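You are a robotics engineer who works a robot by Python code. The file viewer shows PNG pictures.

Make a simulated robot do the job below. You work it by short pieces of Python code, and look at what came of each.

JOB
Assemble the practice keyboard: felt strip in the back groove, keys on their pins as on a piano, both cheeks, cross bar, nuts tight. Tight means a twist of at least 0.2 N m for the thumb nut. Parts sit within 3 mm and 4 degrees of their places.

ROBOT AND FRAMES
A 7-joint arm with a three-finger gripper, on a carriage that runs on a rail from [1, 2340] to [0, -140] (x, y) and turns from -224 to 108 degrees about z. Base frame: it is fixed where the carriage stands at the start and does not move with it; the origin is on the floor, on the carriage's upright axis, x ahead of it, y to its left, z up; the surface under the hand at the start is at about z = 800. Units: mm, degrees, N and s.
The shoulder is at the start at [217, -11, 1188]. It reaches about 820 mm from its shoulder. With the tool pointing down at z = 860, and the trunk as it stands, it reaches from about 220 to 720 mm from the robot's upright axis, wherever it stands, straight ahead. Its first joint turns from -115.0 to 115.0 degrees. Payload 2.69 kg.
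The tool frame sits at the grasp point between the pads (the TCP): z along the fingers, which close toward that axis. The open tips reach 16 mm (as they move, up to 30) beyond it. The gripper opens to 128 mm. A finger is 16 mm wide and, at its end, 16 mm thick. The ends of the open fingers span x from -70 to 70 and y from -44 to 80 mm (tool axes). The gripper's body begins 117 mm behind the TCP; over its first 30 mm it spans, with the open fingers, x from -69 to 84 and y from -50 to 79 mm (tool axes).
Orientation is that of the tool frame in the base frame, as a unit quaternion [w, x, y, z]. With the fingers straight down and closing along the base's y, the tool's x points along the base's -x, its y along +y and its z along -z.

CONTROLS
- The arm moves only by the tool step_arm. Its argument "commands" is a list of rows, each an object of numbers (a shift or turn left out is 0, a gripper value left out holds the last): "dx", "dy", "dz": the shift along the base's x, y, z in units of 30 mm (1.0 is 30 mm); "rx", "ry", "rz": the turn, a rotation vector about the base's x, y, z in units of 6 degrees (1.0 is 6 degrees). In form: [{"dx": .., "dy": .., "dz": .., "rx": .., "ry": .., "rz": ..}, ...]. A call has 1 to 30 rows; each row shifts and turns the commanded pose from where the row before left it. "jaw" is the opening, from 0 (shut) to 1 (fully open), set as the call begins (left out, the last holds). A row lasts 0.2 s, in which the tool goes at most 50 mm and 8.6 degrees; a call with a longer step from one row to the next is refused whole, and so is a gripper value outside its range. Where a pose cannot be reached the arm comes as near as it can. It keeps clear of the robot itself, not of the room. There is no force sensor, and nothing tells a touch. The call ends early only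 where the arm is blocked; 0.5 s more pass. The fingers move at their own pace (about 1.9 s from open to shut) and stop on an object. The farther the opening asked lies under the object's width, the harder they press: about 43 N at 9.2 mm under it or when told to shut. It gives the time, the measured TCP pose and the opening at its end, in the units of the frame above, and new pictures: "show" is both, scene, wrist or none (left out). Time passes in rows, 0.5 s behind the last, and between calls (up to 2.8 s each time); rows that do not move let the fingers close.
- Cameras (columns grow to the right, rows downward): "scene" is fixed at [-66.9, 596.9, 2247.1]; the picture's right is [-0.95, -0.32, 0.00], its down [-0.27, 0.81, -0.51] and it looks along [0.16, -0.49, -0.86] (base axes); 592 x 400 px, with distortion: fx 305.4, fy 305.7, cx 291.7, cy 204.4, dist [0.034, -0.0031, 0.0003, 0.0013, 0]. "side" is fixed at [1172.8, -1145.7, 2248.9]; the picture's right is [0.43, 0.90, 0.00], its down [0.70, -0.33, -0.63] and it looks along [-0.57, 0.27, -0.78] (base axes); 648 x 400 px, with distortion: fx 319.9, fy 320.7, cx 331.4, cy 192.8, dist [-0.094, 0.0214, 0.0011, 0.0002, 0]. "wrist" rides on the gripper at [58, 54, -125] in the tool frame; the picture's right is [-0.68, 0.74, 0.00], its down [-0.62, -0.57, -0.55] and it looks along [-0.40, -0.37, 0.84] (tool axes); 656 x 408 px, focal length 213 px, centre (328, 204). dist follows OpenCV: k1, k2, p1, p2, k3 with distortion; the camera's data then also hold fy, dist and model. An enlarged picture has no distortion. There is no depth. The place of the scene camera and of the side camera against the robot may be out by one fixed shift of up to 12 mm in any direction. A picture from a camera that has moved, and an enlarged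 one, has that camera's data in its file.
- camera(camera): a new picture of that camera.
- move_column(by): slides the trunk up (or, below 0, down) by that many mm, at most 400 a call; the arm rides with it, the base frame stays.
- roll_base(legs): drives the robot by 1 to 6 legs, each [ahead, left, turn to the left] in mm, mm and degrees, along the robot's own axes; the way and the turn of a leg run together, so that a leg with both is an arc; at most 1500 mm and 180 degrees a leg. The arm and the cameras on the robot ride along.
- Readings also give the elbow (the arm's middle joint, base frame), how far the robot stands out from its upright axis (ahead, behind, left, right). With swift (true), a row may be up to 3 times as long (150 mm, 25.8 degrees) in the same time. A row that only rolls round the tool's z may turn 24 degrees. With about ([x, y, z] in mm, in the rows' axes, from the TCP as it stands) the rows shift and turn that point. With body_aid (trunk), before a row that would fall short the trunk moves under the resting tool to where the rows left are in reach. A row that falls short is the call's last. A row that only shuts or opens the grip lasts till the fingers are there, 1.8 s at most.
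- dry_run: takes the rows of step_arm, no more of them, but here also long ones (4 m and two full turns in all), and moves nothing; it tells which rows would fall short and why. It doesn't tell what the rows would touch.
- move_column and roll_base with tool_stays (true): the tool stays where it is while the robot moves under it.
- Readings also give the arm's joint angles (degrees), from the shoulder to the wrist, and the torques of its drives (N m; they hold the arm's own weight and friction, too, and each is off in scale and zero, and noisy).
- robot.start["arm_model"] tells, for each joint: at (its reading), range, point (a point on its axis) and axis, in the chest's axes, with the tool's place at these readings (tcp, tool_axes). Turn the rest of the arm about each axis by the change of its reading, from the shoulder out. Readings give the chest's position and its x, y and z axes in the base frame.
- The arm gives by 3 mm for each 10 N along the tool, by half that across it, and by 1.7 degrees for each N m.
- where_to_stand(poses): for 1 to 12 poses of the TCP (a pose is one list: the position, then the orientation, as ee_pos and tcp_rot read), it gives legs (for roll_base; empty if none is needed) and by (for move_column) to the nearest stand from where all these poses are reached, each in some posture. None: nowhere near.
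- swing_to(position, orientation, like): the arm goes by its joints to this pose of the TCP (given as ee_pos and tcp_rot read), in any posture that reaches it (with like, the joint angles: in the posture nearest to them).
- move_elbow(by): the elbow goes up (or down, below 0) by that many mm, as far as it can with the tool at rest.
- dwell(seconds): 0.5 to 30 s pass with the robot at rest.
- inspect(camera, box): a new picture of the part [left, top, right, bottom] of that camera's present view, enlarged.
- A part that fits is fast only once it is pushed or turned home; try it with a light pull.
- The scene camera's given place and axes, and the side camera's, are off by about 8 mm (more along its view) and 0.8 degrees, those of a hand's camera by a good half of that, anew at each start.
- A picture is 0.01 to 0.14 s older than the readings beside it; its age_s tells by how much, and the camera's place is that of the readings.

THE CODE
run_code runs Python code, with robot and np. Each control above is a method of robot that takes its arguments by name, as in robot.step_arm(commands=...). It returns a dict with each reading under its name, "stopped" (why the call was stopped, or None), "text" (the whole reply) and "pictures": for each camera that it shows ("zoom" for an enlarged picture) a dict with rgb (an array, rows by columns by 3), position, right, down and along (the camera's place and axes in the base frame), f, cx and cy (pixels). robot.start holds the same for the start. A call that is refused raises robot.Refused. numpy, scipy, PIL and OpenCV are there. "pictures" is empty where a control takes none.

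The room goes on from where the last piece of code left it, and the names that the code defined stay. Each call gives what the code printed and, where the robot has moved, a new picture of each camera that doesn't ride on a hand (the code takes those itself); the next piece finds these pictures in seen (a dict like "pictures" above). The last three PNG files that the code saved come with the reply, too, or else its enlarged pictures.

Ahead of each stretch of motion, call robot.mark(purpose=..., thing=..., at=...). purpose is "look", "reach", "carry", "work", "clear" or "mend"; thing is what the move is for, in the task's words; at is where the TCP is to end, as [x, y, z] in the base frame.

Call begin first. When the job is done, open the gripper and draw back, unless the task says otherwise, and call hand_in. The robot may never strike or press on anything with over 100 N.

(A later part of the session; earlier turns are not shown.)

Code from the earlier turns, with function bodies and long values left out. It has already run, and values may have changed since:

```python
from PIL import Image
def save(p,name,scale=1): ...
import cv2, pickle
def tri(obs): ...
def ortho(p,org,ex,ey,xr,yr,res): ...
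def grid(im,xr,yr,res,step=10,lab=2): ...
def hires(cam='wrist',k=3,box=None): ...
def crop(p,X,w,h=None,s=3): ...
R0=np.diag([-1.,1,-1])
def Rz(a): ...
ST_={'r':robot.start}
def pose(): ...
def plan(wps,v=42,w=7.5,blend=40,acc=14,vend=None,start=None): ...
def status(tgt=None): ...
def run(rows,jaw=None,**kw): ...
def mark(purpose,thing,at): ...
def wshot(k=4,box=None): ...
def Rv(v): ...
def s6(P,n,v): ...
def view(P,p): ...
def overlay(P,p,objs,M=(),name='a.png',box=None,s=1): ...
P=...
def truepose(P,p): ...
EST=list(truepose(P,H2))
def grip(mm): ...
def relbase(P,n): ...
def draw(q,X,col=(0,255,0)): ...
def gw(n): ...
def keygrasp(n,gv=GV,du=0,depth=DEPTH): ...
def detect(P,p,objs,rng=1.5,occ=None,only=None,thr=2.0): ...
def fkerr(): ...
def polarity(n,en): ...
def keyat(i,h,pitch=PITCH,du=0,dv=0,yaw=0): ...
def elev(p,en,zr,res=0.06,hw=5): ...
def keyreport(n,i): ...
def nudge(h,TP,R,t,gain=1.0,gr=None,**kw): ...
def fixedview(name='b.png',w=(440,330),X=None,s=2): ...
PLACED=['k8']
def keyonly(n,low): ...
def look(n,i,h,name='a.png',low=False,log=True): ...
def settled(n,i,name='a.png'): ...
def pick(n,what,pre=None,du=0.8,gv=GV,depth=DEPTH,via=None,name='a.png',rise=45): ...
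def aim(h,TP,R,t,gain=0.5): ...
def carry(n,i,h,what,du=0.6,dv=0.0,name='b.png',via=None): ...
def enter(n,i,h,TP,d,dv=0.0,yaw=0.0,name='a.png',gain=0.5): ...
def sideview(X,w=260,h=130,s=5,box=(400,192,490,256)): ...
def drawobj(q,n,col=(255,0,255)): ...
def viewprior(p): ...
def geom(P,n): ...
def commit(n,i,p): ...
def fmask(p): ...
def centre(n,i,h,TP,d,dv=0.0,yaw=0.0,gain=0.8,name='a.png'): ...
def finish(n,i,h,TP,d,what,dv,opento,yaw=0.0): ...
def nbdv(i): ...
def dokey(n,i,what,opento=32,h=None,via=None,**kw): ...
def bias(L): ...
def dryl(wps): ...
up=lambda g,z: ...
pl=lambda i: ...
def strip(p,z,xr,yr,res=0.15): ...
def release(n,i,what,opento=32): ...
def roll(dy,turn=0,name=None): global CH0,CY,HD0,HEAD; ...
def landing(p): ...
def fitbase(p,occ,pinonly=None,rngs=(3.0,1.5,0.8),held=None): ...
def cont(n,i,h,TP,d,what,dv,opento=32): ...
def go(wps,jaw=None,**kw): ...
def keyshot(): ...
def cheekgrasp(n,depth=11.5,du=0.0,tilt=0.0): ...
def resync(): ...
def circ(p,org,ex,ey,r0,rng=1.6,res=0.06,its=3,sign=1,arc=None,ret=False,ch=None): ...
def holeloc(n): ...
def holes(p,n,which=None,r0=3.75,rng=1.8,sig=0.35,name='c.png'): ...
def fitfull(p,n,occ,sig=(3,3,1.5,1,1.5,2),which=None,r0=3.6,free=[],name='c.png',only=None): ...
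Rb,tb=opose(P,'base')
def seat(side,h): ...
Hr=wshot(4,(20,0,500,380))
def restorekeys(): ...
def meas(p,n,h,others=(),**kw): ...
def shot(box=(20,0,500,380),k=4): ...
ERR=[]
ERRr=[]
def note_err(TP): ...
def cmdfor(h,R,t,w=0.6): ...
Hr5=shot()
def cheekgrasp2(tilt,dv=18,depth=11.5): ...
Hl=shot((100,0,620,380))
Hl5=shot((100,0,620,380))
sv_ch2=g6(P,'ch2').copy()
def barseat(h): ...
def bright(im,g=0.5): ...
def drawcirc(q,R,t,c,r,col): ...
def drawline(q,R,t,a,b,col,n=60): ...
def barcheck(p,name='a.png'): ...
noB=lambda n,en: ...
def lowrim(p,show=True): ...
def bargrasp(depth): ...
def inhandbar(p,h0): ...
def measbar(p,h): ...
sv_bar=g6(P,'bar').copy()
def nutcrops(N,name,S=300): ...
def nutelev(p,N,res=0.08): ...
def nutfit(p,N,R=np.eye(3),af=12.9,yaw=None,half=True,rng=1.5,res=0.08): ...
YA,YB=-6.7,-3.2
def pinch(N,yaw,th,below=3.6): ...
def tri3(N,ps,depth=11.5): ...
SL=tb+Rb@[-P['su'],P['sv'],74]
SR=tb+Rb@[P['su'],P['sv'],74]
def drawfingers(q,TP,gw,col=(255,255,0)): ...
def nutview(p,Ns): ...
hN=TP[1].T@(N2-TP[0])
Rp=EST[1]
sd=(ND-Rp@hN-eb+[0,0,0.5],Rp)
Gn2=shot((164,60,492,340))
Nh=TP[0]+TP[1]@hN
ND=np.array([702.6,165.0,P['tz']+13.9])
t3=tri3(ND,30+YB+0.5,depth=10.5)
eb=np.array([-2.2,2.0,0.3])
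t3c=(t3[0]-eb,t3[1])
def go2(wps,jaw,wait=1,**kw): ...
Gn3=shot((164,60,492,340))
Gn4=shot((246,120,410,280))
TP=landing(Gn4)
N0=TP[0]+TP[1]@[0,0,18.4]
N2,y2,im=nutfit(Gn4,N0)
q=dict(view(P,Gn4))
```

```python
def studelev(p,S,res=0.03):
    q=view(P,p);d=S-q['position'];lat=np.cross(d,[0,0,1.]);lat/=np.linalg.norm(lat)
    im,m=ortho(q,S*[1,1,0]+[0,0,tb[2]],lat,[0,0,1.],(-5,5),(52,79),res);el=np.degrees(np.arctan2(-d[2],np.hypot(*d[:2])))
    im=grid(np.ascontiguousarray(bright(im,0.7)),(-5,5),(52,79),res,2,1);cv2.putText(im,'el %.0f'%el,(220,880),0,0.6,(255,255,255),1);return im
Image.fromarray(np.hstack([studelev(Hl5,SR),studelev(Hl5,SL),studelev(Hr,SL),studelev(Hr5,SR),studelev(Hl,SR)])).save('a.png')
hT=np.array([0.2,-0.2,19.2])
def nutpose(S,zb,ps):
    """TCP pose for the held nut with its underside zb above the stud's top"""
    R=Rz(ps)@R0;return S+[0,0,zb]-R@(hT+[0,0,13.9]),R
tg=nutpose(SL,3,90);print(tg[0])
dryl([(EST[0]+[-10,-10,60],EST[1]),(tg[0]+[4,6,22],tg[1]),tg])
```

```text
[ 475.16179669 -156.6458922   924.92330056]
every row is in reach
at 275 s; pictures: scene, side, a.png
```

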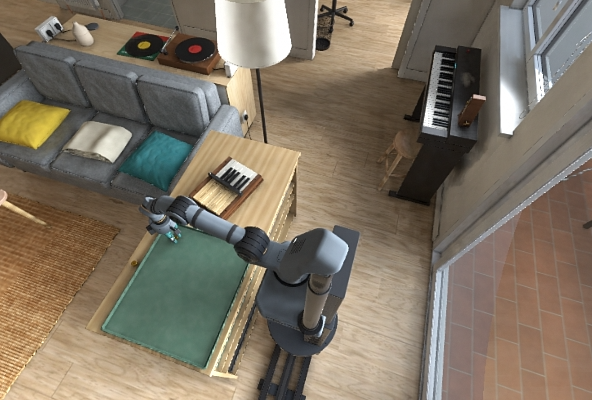

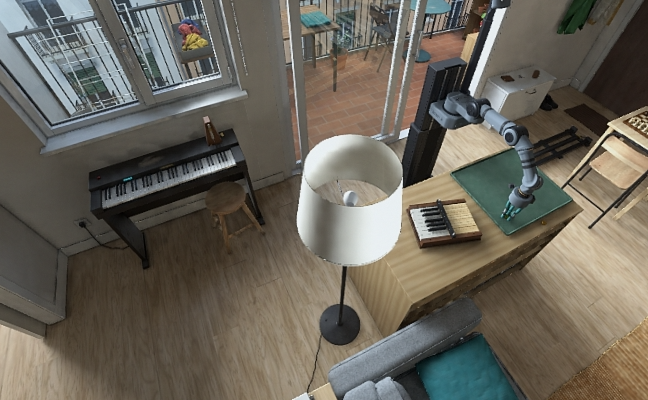

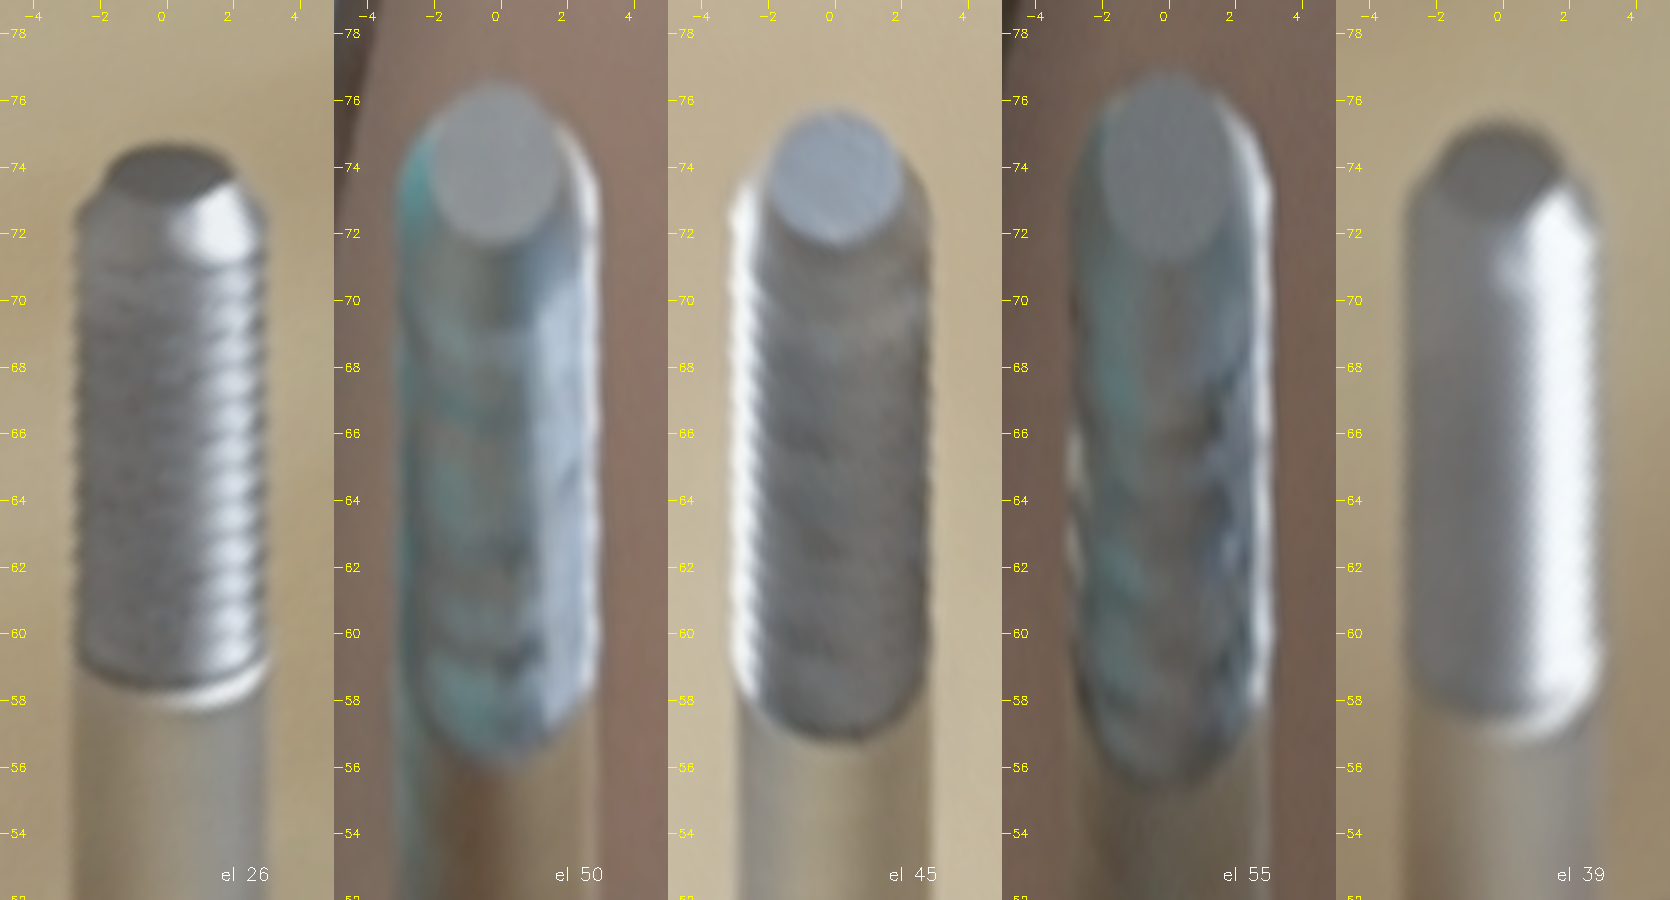

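```python
eb=np.array([-1.0,1.6,0.2])
tgc=(tg[0]-eb,tg[1])
mark('carry','thumb nut',nutpose(SL,-2,90)[0])
go([(EST[0]+[-10,-10,60],EST[1]),(tgc[0]+[4,6,22],tg[1]),tgc],blend=35,acc=11,vend=5)
def measnut(p,S,occ=None):
    occ=['base','bar','ch1','ch2']+PLACED
    Mb=fitbase(p,occ);restorekeys();TP=landing(p)
    N0=TP[0]+TP[1]@hT
    c,r,e,im=circ(p,N0,TP[1][:,0],-TP[1][:,1],3.25,1.3)
    Nb=TP[0]+TP[1]@(hT+[0,0,13.9])
    print('nut underside - stud top',(Nb-S).round(2),'tilt',TP[1][:2,2].round(4),'| hole in hand off',c.round(2),'r %.2f e %.2f'%(r,e))
    return TP,Mb,im
Hs=shot((60,0,600,340));TP,Mb,im=measnut(Hs,SL);ERR.clear();ERRr.clear();note_err(TP)
overlay(P,Hs,['bar','ch1','ch2'],Mb,name='a.png',s=0.7)
```

```text
17 rows t 278.6 pos [ 473.8 -157.8  925. ] psi 89.84 tilt [-0.0057 -0.0028] grip 18.9 q [33.8, 10.7, 48.6, 95.4, -11.4, 41.9, -145.3] tq [0.33, 1.68, -13.51, -3.33, -0.03, -0.07, 0.05] stopped None err [-2.36  0.45  0.28] [-0.16  0.32 -0.16]
basefit 58 med 0.33 out 0.06 [ 0.22 -1.21  1.06  0.08  0.05 -0.07] sd [0.13 0.18 0.1 ] rear ends 7
true-cmd [-2.13  0.84  0.37] [-0.18  0.27 -0.22] | fk-cmd [-2.08 -2.28 -6.  ] [-0.19  0.28 -0.1 ]
nut underside - stud top [-1.29 -0.86  3.17] tilt [-0.0047 -0.0032] | hole in hand off [1.13 0.72] r 3.30 e 0.31
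at 279 s; pictures: scene, side, a.png
```

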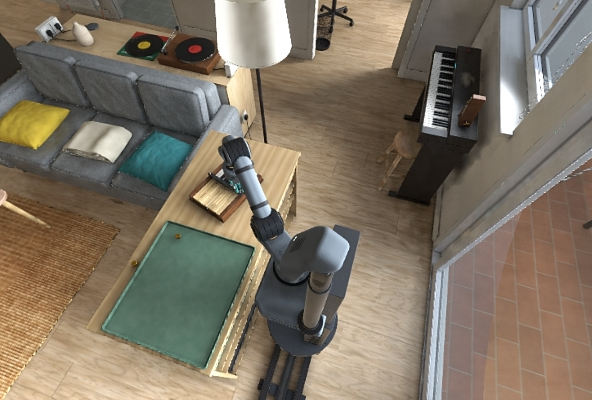

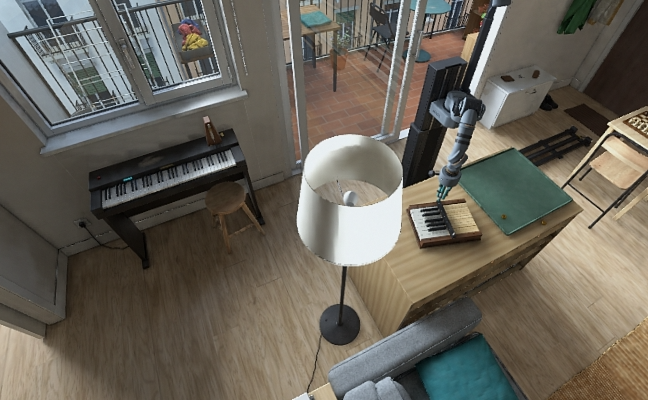

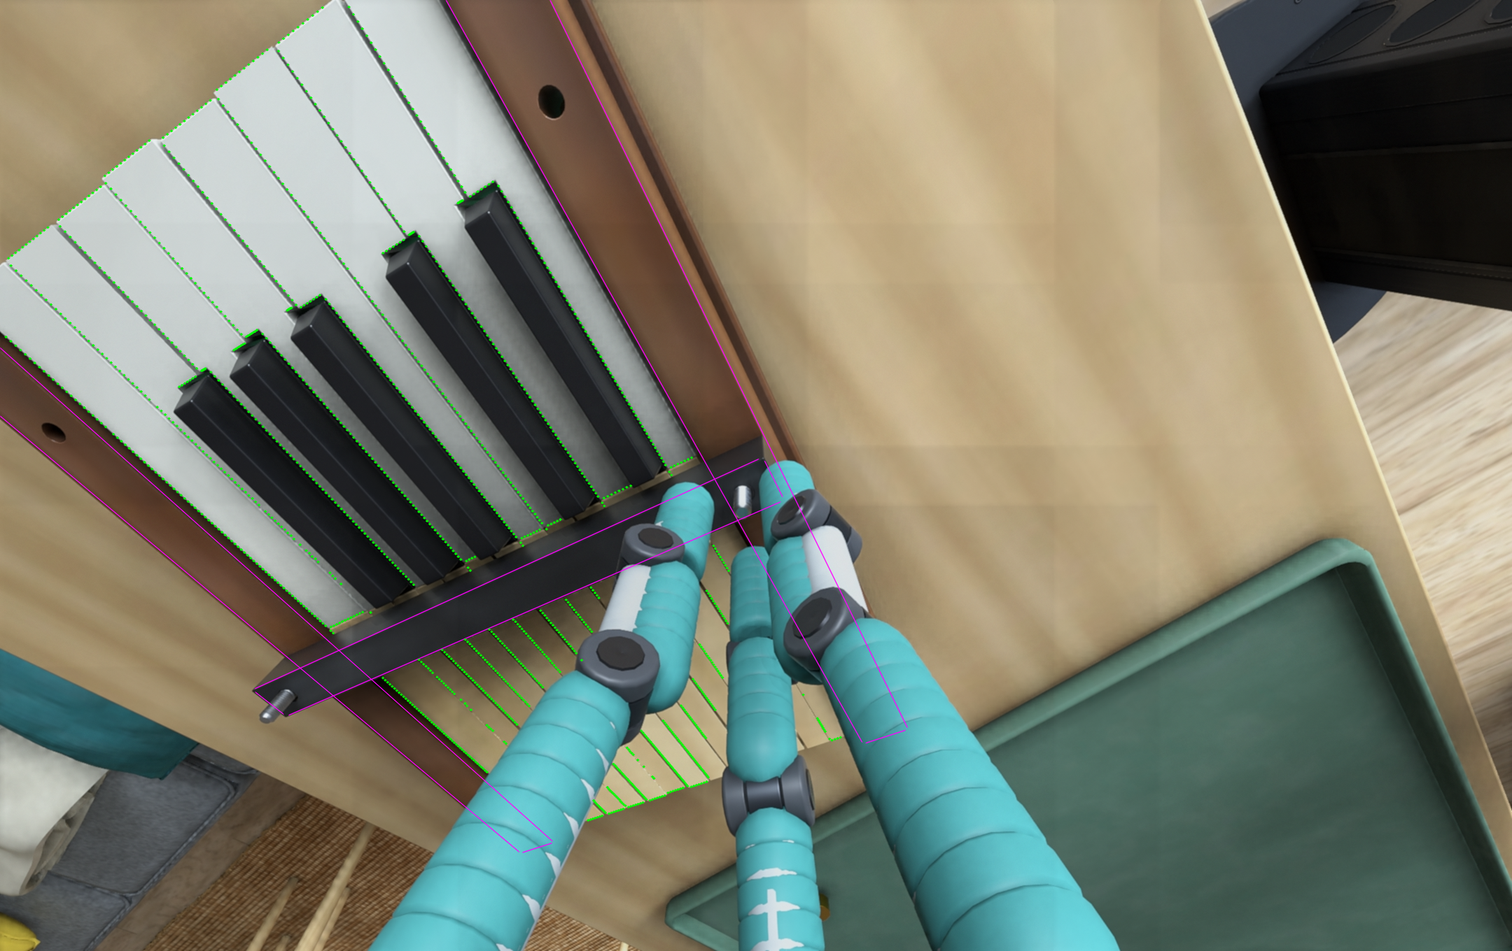

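```python
a=hires('scene',6,(140,210,220,265));b=hires('side',6,(470,190,550,240))
ia=crop(view(P,a),ND,200,200,4);ib=crop(view(P,b),ND,200,200,4)
for q in(ia,ib): q['rgb']=np.ascontiguousarray(q['rgb']);drawcirc(q,np.eye(3),ND,[0,0,0],13,(255,0,255))
Image.fromarray(np.hstack([ia['rgb'],ib['rgb']])).save('a.png')
print(ST_['r']['text'])
```

```text
time_s: 278.6
ee_pos: [473.8, -157.8, 925.0]
tcp_rot: [-0.003, -0.706, 0.708, 0.001]
grip_width: 18.9
joint angles: [33.8, 10.7, 48.6, 95.4, -11.4, 41.9, -145.3]
joint torques: [0.33, 1.68, -13.51, -3.33, -0.03, -0.07, 0.05]
elbow: [356.0, -38.7, 1370.9]
joints allow a turn about the tool's z of: [340.0, -30.0]
trunk travel left (down, up): [-825.0, 165.0]
robot x, y, heading: [-4.4, 217.2, -0.5]
stands out: [538.0, 219.0, 2333.0, 569.0]
chest position: [-0.8, 217.9, 1209.0]
chest axes: [[1.0, -0.0092, 0.0001], [0.0092, 1.0, 0.0001], [-0.0001, -0.0001, 1.0]]
at 279 s; pictures: a.png
```

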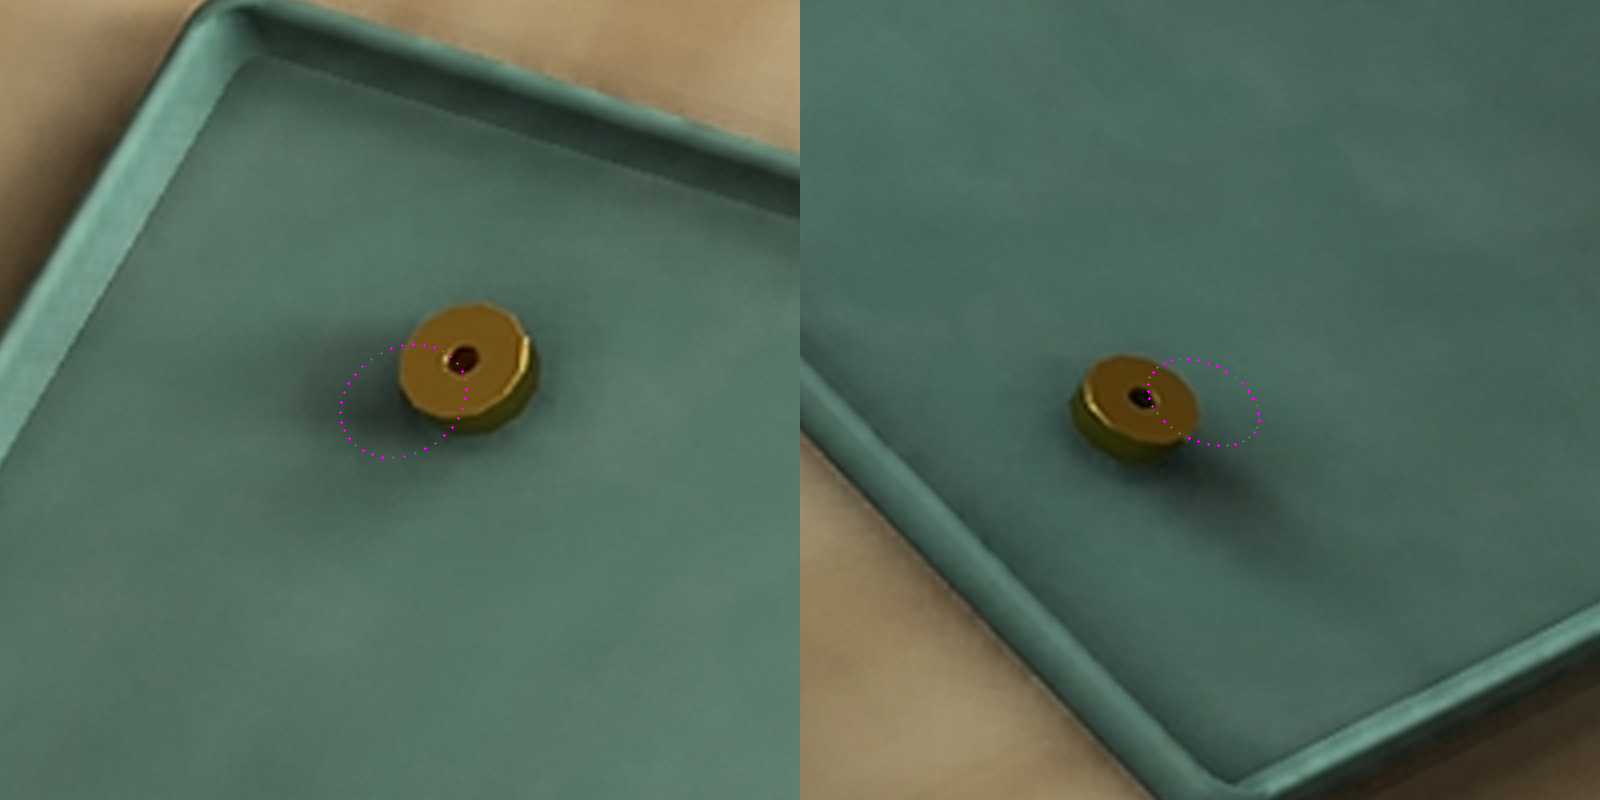

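```python
X,res=tri([(ia,(463,359)),(ib,(341,398))]);print(X,res)
ND=np.array([X[0],X[1],P['tz']+13.9])
n1=nutfit(a,ND);n2=nutfit(b,ND);Image.fromarray(np.hstack([n1[2],n2[2]])).save('b.png')
ND=(n1[0]+n2[0])/2;YD=n1[1]
ps=YD+30*np.round((75-YD)/30);print(ND,YD,ps)
t3=tri3(ND,ps,depth=11.3);eb=np.array([-3.0,1.8,0.0])
hv=(t3[0]-eb+[0,0,20],t3[1])
mark('mend','thumb nut',t3[0])
go([(EST[0]+[6,10,12],EST[1]),(hv[0]+[-12,-18,32],hv[1]),hv],blend=20,vend=7,jaw=44/128.1)
Gn5=shot((164,60,492,340));TP=landing(Gn5)
N2,y2,im=nutfit(Gn5,ND);print('nut rel. axis',(N2-TP[0]).round(2))
q=dict(view(P,Gn5));q['rgb']=q['rgb'].copy();save(crop(q,ND,500,400,2),'a.png')
Image.fromarray(np.hstack([n1[2],n2[2],im])).save('b.png')
```

```text
[695.20589578 152.38965628 821.51885632] [array([ 1.1, -0.2]), array([1. , 0.2])]
hole [695.23 152.67 821.75] r 3.18 e 0.04 | outline off [0.59 0.24] apothem 12.62 flats at 23.5 cost 1.00
hole [695.15 152.08 821.75] r 3.02 e 0.11 | outline off [0.22 0.24] apothem 12.68 flats at 24.0 cost 1.16
[695.18687913 152.37558909 821.74872764] 23.5 83.5
14 rows t 281.7 pos [696.1 153.4 860.2] psi 83.68 tilt [-0.003  -0.0027] grip 43.9 q [6.2, -1.2, 71.7, 59.0, -15.8, 57.8, -104.5] tq [0.32, 1.5, -16.26, -4.07, 0.03, -0.02, 0.05] stopped None err [-2.09  2.82 -0.25] [-0.15  0.17  0.18]
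true-cmd [-2.42  4.16  0.  ] [-0.24  0.33  0.25] | fk-cmd [-2.07 -1.95 -5.9 ] [-0.26  0.2   0.29]
hole [694.89 154.39 821.75] r 3.26 e 0.05 | outline off [0.16 0.1 ] apothem 13.02 flats at 25.5 cost 0.09
nut rel. axis [ -0.88  -0.35 -38.7 ]
at 282 s; pictures: scene, side, a.png, b.png
```

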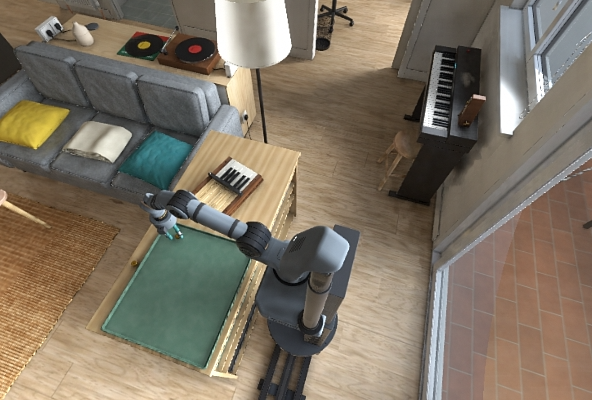

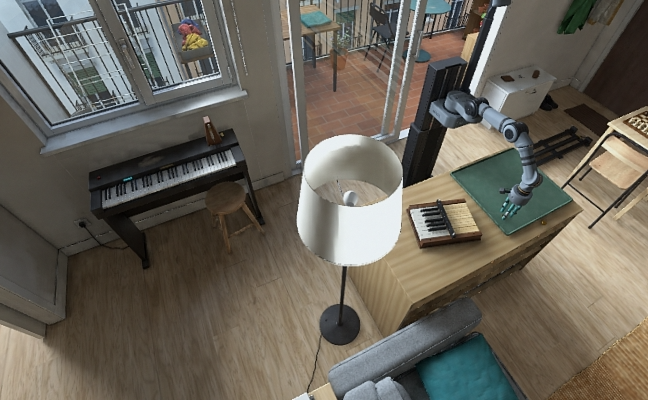

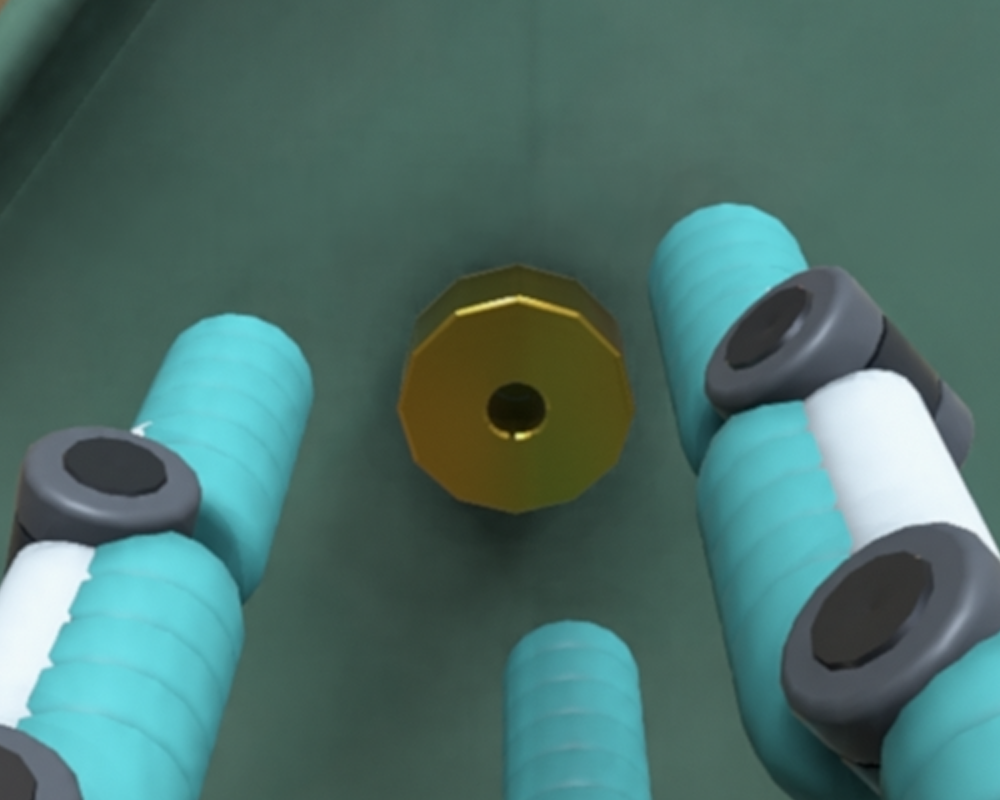

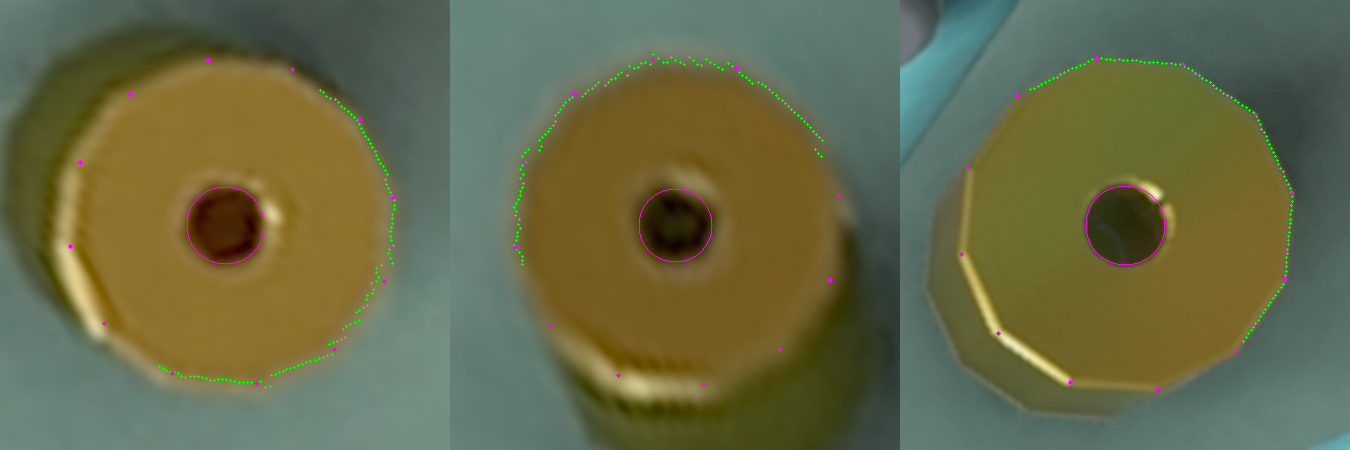

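```python
go([(EST[0]+[-0.6,-0.2,-20.3],Rz(1.7)@EST[1])],v=12,acc=8,vend=5)
grip(16)
def nutinhand(p,z0=19.0):
    TP=truepose(P,p);N0=TP[0]+TP[1]@[0,0,z0]
    c,r,e,im=circ(p,N0,TP[1][:,0],-TP[1][:,1],3.25,1.5,its=4);h=np.array([c[0],-c[1],z0])
    cam=TP[1].T@(view(P,p)['position']-TP[0]);d=h-cam;s=-(cam[:2]@d[:2])/(d[:2]@d[:2]);hh=cam+s*d
    print('hole at z0',h.round(2),'nearest to axis',hh.round(2),'r %.2f e %.2f'%(r,e));return hh
Gn6=shot((246,140,410,242));h1=nutinhand(Gn6)
go([(EST[0]+[0,0,12],EST[1])],v=6,acc=4)
Gn7=shot((246,140,410,242));h2=nutinhand(Gn7)
Image.fromarray(np.hstack([bright(Gn6['rgb'],0.7),bright(Gn7['rgb'],0.7)])).save('a.png')
```

```text
4 rows t 282.9 pos [694.6 151.4 839.5] psi 85.38 tilt [-0.0044 -0.0041] grip 43.9 q [6.4, -1.4, 74.9, 57.4, -15.2, 56.0, -105.6] tq [0.54, 1.39, -16.06, -3.89, -0.03, 0.0, 0.01] stopped None err [-2.99  1.02 -0.65] [-0.23  0.25  0.18]
t 283.9 pos [694.5 151.4 839.5] psi 85.38 tilt [-0.0044 -0.0041] grip 25.5 q [6.4, -1.4, 74.9, 57.4, -15.2, 56.0, -105.6] tq [0.6, 1.56, -16.08, -4.3, -0.04, -0.01, 0.01] stopped None err [-3.09  1.02 -0.65] [-0.23  0.25  0.18]
hole at z0 [-0.28 -0.64 19.  ] nearest to axis [ 0.19 -0.2  17.87] r 3.27 e 0.05
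4 rows t 285.0 pos [696.  150.5 851.3] psi 85.38 tilt [-0.0044 -0.0041] grip 25.5 q [6.5, -1.5, 73.3, 57.7, -15.6, 57.5, -106.1] tq [0.75, 1.49, -15.88, -4.59, -0.05, 0.1, -0.02] stopped None err [-1.59  0.12 -0.85] [-0.23  0.25  0.18]
hole at z0 [-0.28 -0.64 19.  ] nearest to axis [ 0.19 -0.2  17.87] r 3.28 e 0.06
at 285 s; pictures: scene, side, a.png
```

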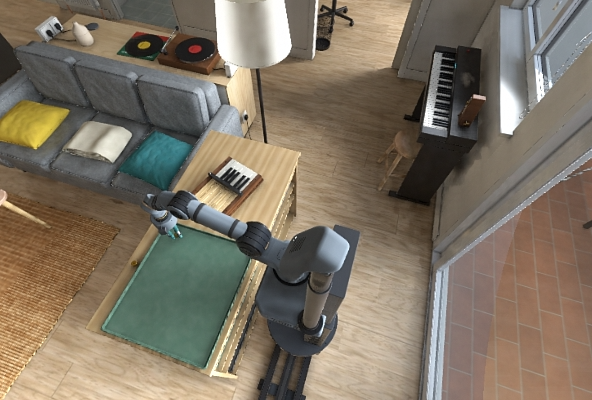

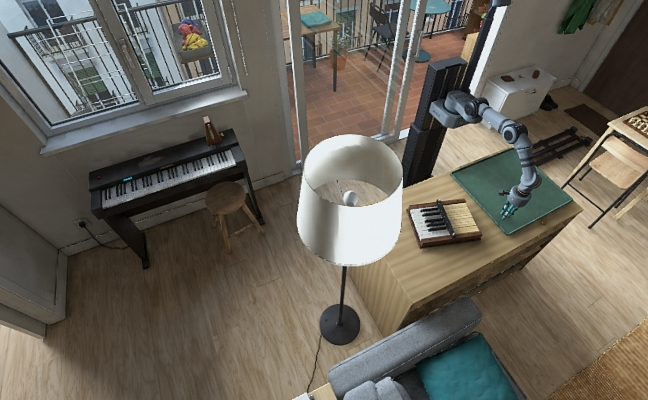

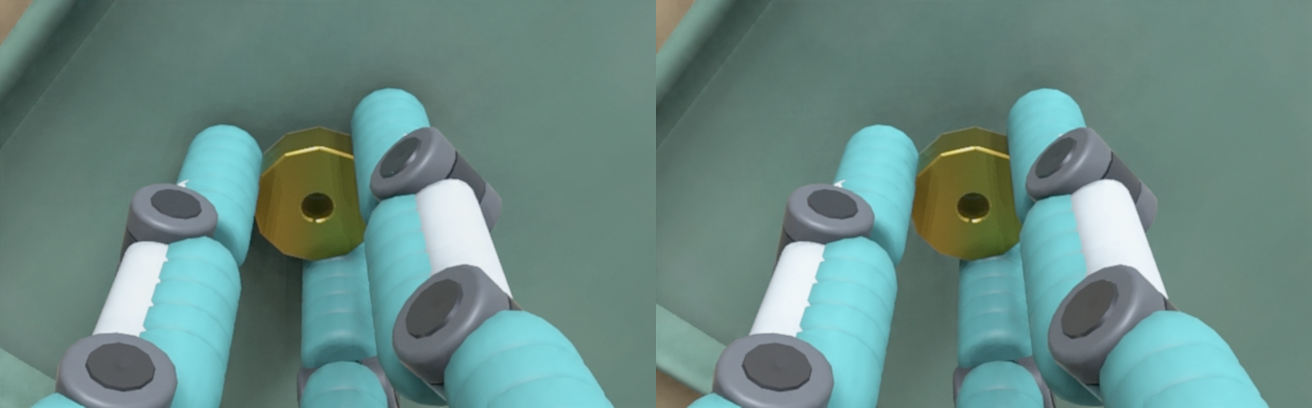

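```python
hT=h2.copy();tg=nutpose(SL,3,108);eb=np.array([-2.0,1.0,0.2]);tgc=(tg[0]-eb,Rv([0.15,-0.25,0])@tg[1])
mark('carry','thumb nut',nutpose(SL,-2,108)[0])
go([(EST[0]+[-12,-4,62],EST[1]),(tgc[0]+[4,6,20],tgc[1]),tgc],blend=28,acc=9,vend=5)
Hs2=shot((60,0,600,340));TP,Mb,im=measnut(Hs2,SL);note_err(TP)
overlay(P,Hs2,['bar','ch1','ch2'],Mb,name='a.png',s=0.7)
# check of the fit on the earlier picture, where the stud itself shows
Image.fromarray(studelev(Hs,SL)).save('b.png')
```

```text
17 rows t 288.7 pos [ 473.7 -156.2  922.2] psi 107.82 tilt [ 0.0021 -0.004 ] grip 25.5 q [39.0, 3.6, 48.5, 96.6, -10.4, 40.1, -161.2] tq [0.13, 1.63, -13.76, -3.32, -0.02, -0.07, 0.06] stopped None err [-3.42  1.53 -1.2 ] [-0.38  0.13 -0.18]
basefit 38 med 0.34 out 0.04 [-0.01 -0.84 -0.63  0.11 -0.05  0.04] sd [0.15 0.19 0.1 ] rear ends 6
true-cmd [-3.98  1.36 -1.29] [-0.34  0.01 -0.22] | fk-cmd [-2.29 -2.56 -7.4 ] [-0.42  0.01 -0.21]
nut underside - stud top [-1.85  0.26  1.52] tilt [ 0.0042 -0.0034] | hole in hand off [-0.02 -0.02] r 3.26 e 0.06
at 289 s; pictures: scene, side, a.png, b.png
```

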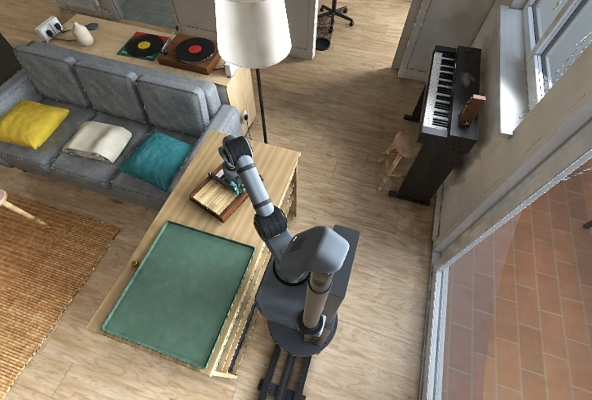

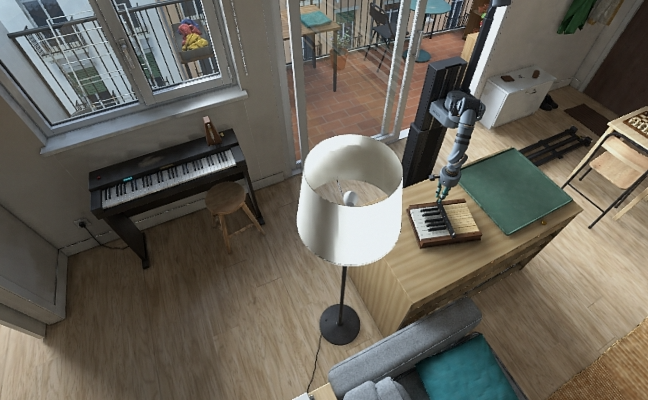

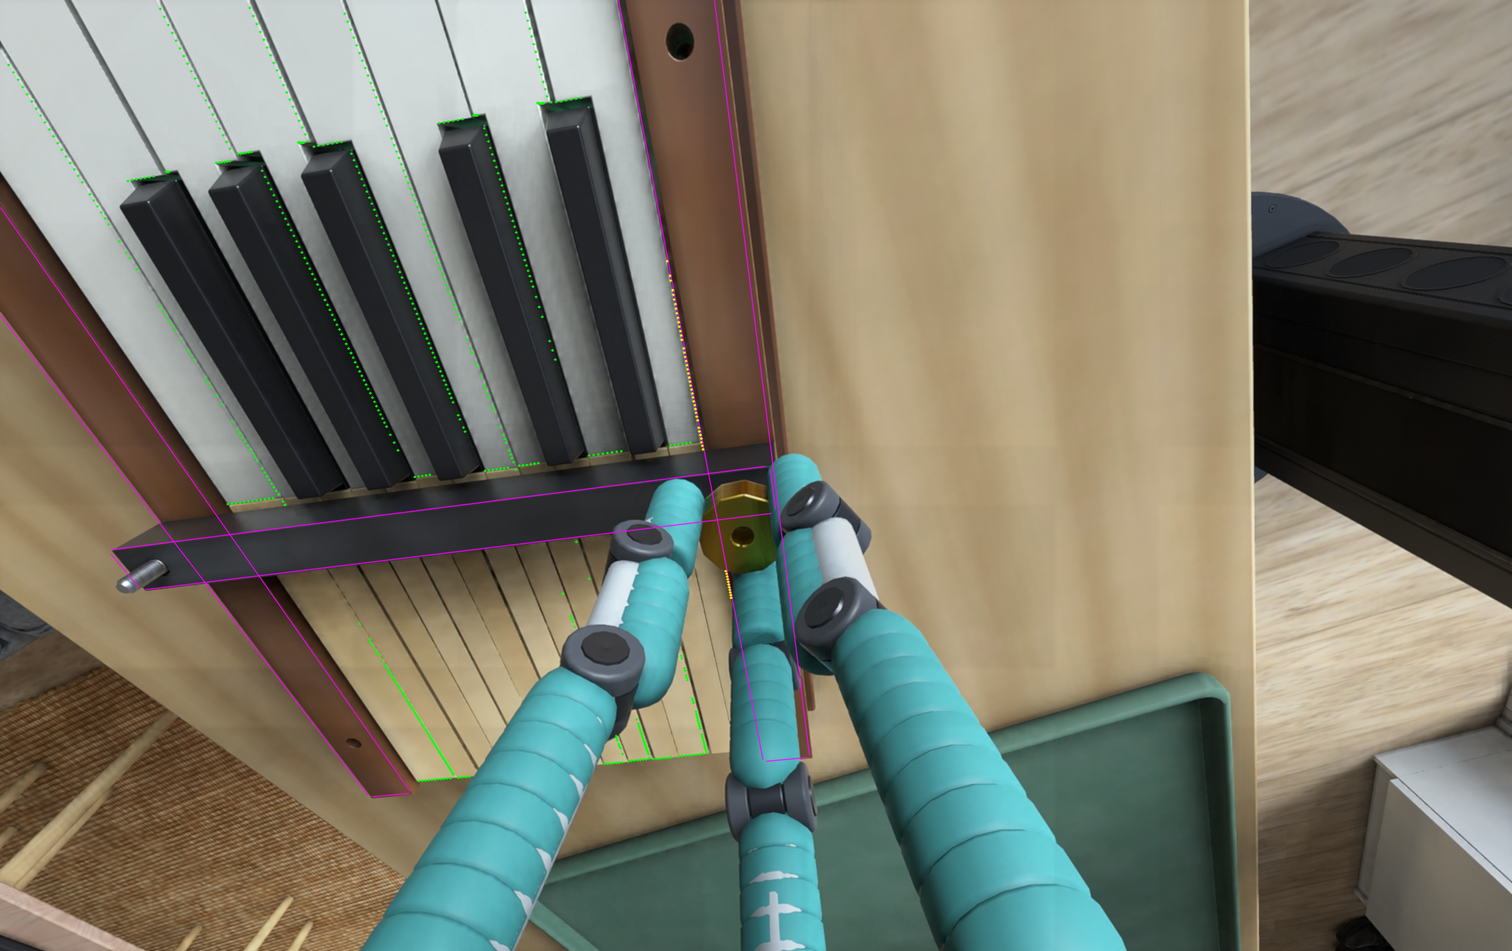

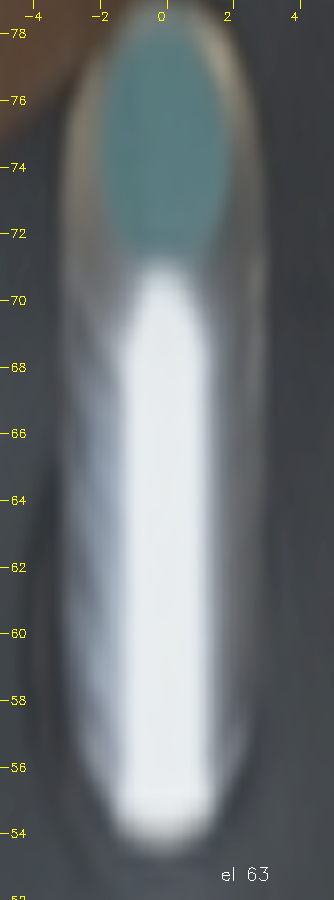

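```python
def ncmd(S,zb,ps,w=0.5,n=5):
    a,b=nutpose(S,zb,ps);e=(1-w)*np.mean(ERR[-n:],0)+w*ERR[-1];er=(1-w)*np.mean(ERRr[-n:],0)+w*ERRr[-1]
    return a-e,Rv(-er*[1,1,0])@b
a=ncmd(SL,1.3,108,w=0.4);b=ncmd(SL,-3.5,108,w=0.4);print((a[0]-EST[0]).round(2))
go([a,b],v=3,acc=3,blend=0.6)
Hs3=shot((60,0,460,340));TP,Mb,im=measnut(Hs3,SL)
SV=sideview(SL,w=130,h=130,s=6,box=(425,185,470,225));save(SV,'a.png')
```

```text
[ 1.42 -0.21 -0.71]
3 rows t 289.5 pos [ 478.5 -157.   920.4] psi 107.73 tilt [0.0012 0.0016] grip 25.5 q [39.1, 3.3, 49.4, 95.1, -10.4, 41.2, -161.6] tq [0.27, 1.49, -11.03, -2.67, -0.05, -0.35, 0.06] stopped None err [-0.04  0.94  2.52] [-0.2   0.02 -0.27]
basefit 48 med 0.23 out 0.00 [ 0.82 -0.35 -0.86  0.11 -0.11 -0.12] sd [0.13 0.18 0.1 ] rear ends 6
true-cmd [-1.54  1.01  2.51] [-0.08 -0.06 -0.28] | fk-cmd [-0.39 -2.73 -3.95] [-0.21 -0.03 -0.16]
nut underside - stud top [ 1.96 -0.08 -0.2 ] tilt [0.0025 0.0037] | hole in hand off [-0.03 -0.01] r 3.26 e 0.06
at 290 s; pictures: scene, side, a.png
```

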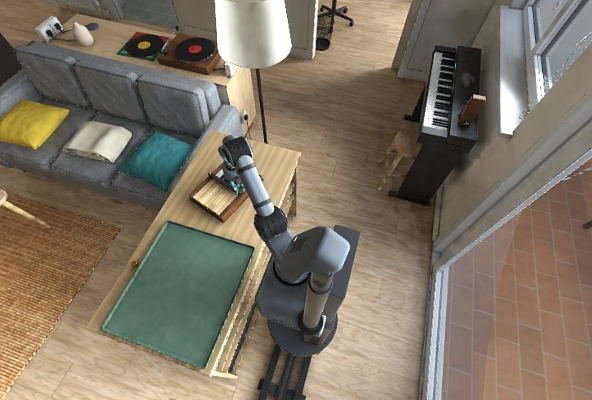

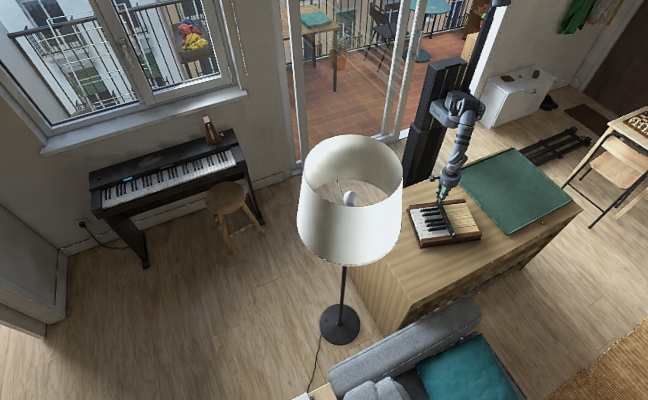

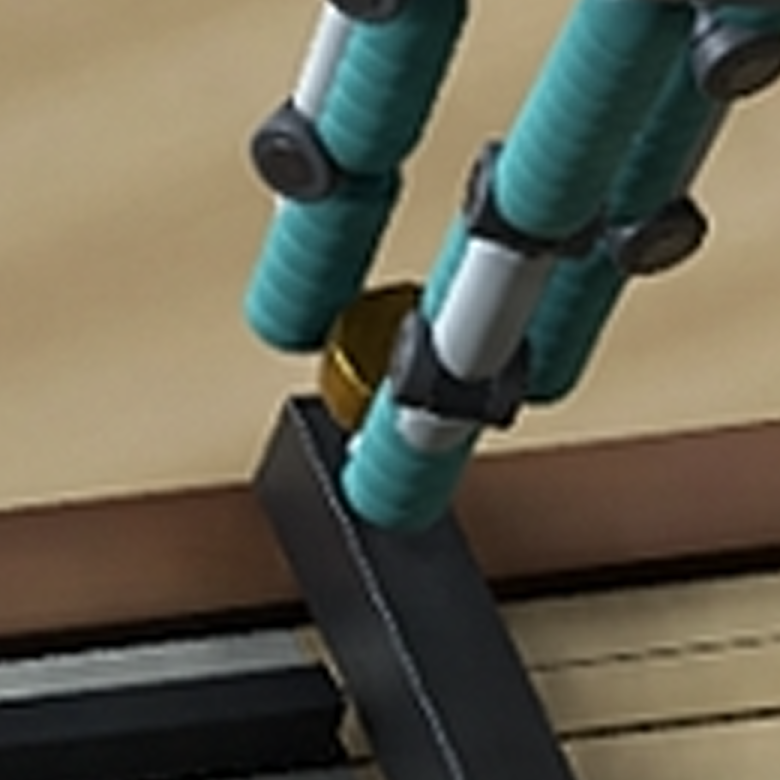

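```python
go([(EST[0]+[-2.0,0.05,0],EST[1])],v=1,acc=1)
Hs4=shot((60,0,460,340));TP,Mb,im=measnut(Hs4,SL)
save(crop(view(P,Hs4),SL+[0,0,14],400,300,2),'a.png')
```

```text
3 rows t 290.6 pos [ 474.1 -157.1  916.9] psi 107.73 tilt [0.0007 0.0044] grip 25.5 q [39.3, 3.5, 49.4, 96.1, -9.8, 40.1, -161.8] tq [1.28, 1.83, -13.01, -3.49, -0.32, 0.18, 0.0] stopped None err [-2.44  0.79 -0.98] [-0.04  0.04 -0.27]
basefit 37 med 0.30 out 0.01 [ 0.18 -0.41 -0.19  0.12 -0.09 -0.05] sd [0.17 0.19 0.1 ] rear ends 6
true-cmd [-3.07  1.38 -0.28] [-0.01 -0.13 -0.31] | fk-cmd [-2.5  -2.43 -6.78] [-0.05 -0.09 -0.3 ]
nut underside - stud top [-1.52  0.38 -2.99] tilt [0.0038 0.005 ] | hole in hand off [-0.03  0.  ] r 3.26 e 0.06
at 291 s; pictures: scene, side, a.png
```

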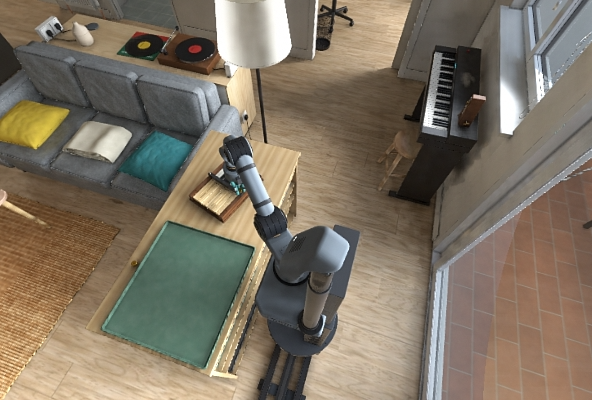

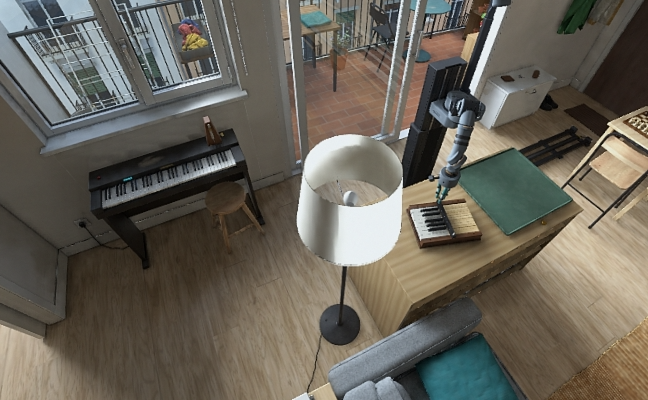

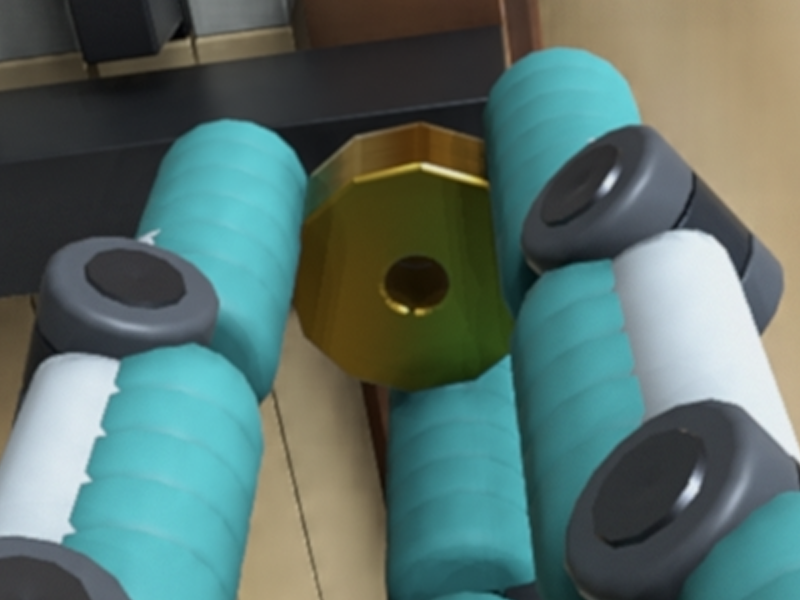

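```python
go([(EST[0]+[0.8,-0.2,-3.0],EST[1])],v=2,acc=2)
Hs5=shot((60,0,460,340));TP,Mb,im=measnut(Hs5,SL)
save(crop(view(P,Hs5),SL+[0,0,14],400,300,2),'a.png')
```

```text
3 rows t 291.4 pos [ 474.6 -155.8  912.7] psi 107.98 tilt [0.0035 0.0049] grip 25.5 q [39.3, 3.5, 49.9, 96.0, -9.7, 39.6, -161.7] tq [1.46, 2.54, -13.45, -3.07, -0.26, -0.04, 0.0] stopped None err [-2.74  2.29 -2.18] [-0.02 -0.12 -0.02]
basefit 35 med 0.42 out 0.04 [-0.04 -1.08 -0.06  0.14  0.02  0.03] sd [0.16 0.19 0.1 ] rear ends 6
true-cmd [-4.54  1.63 -0.83] [-0.02 -0.14 -0.22] | fk-cmd [-3.16 -2.53 -7.01] [-0.08 -0.1  -0.24]
nut underside - stud top [-2.19  0.43 -6.54] tilt [0.0039 0.0048] | hole in hand off [-0.02 -0.01] r 3.24 e 0.06
at 291 s; pictures: scene, side, a.png
```

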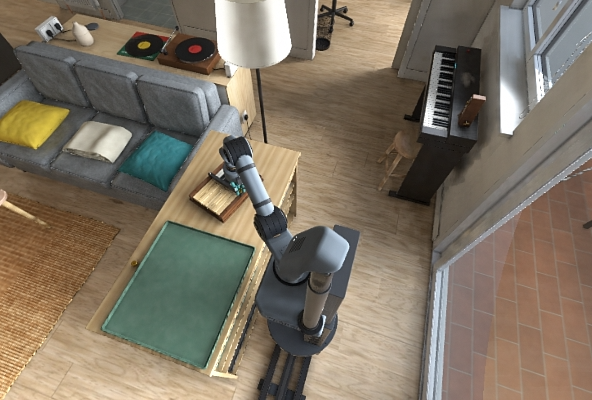

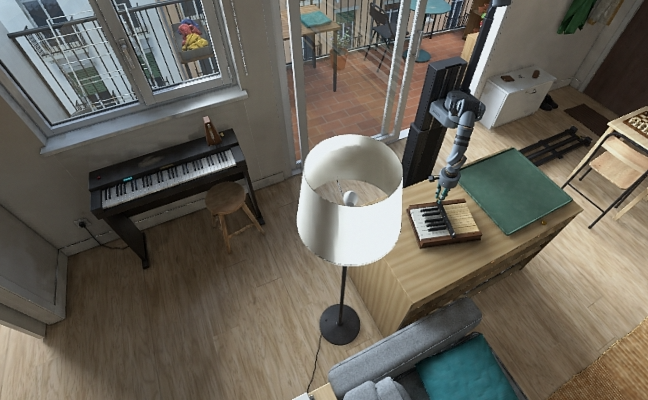

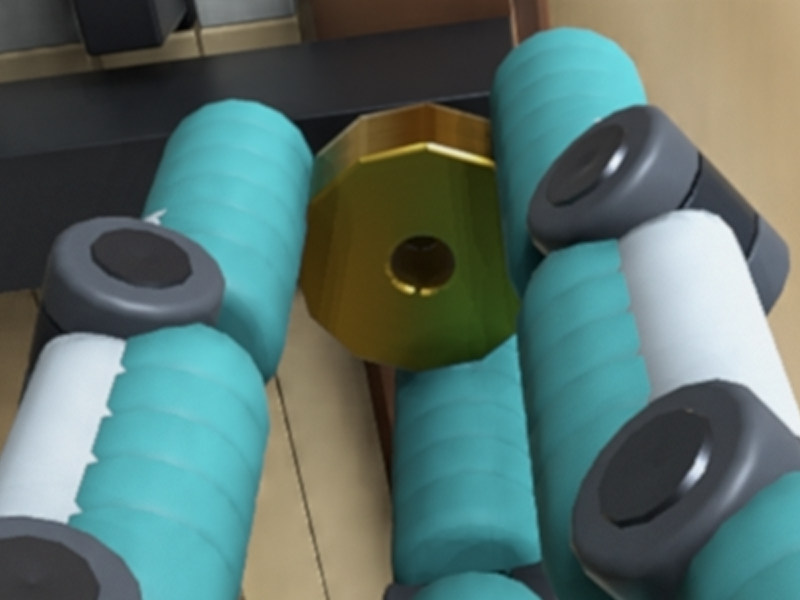

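```python
s6(P,'ch2',sv_ch2);s6(P,'bar',sv_bar)
Z5=wshot(6,(262,160,371,228));Z5['id']=Hs5['id']
def holeview(p,TP,S,z=None):
    q=view(P,p);N0=TP[0]+TP[1]@hT
    c=crop(q,N0,110,110,8);c['rgb']=np.ascontiguousarray(bright(cv2.convertScaleAbs(c['rgb'],alpha=2),0.6))
    drawcirc(c,np.eye(3),S,[0,0,0],1.95,(255,0,255));drawcirc(c,np.eye(3),S,[0,0,-1.5],2.95,(0,255,255));return c['rgb']
Image.fromarray(holeview(Z5,TP,SL)).save('b.png')
overlay(P,Hs5,['bar','ch1','ch2','base'],Mb,name='a.png',s=1.2)
```

```text
at 291 s; pictures: b.png, a.png
```

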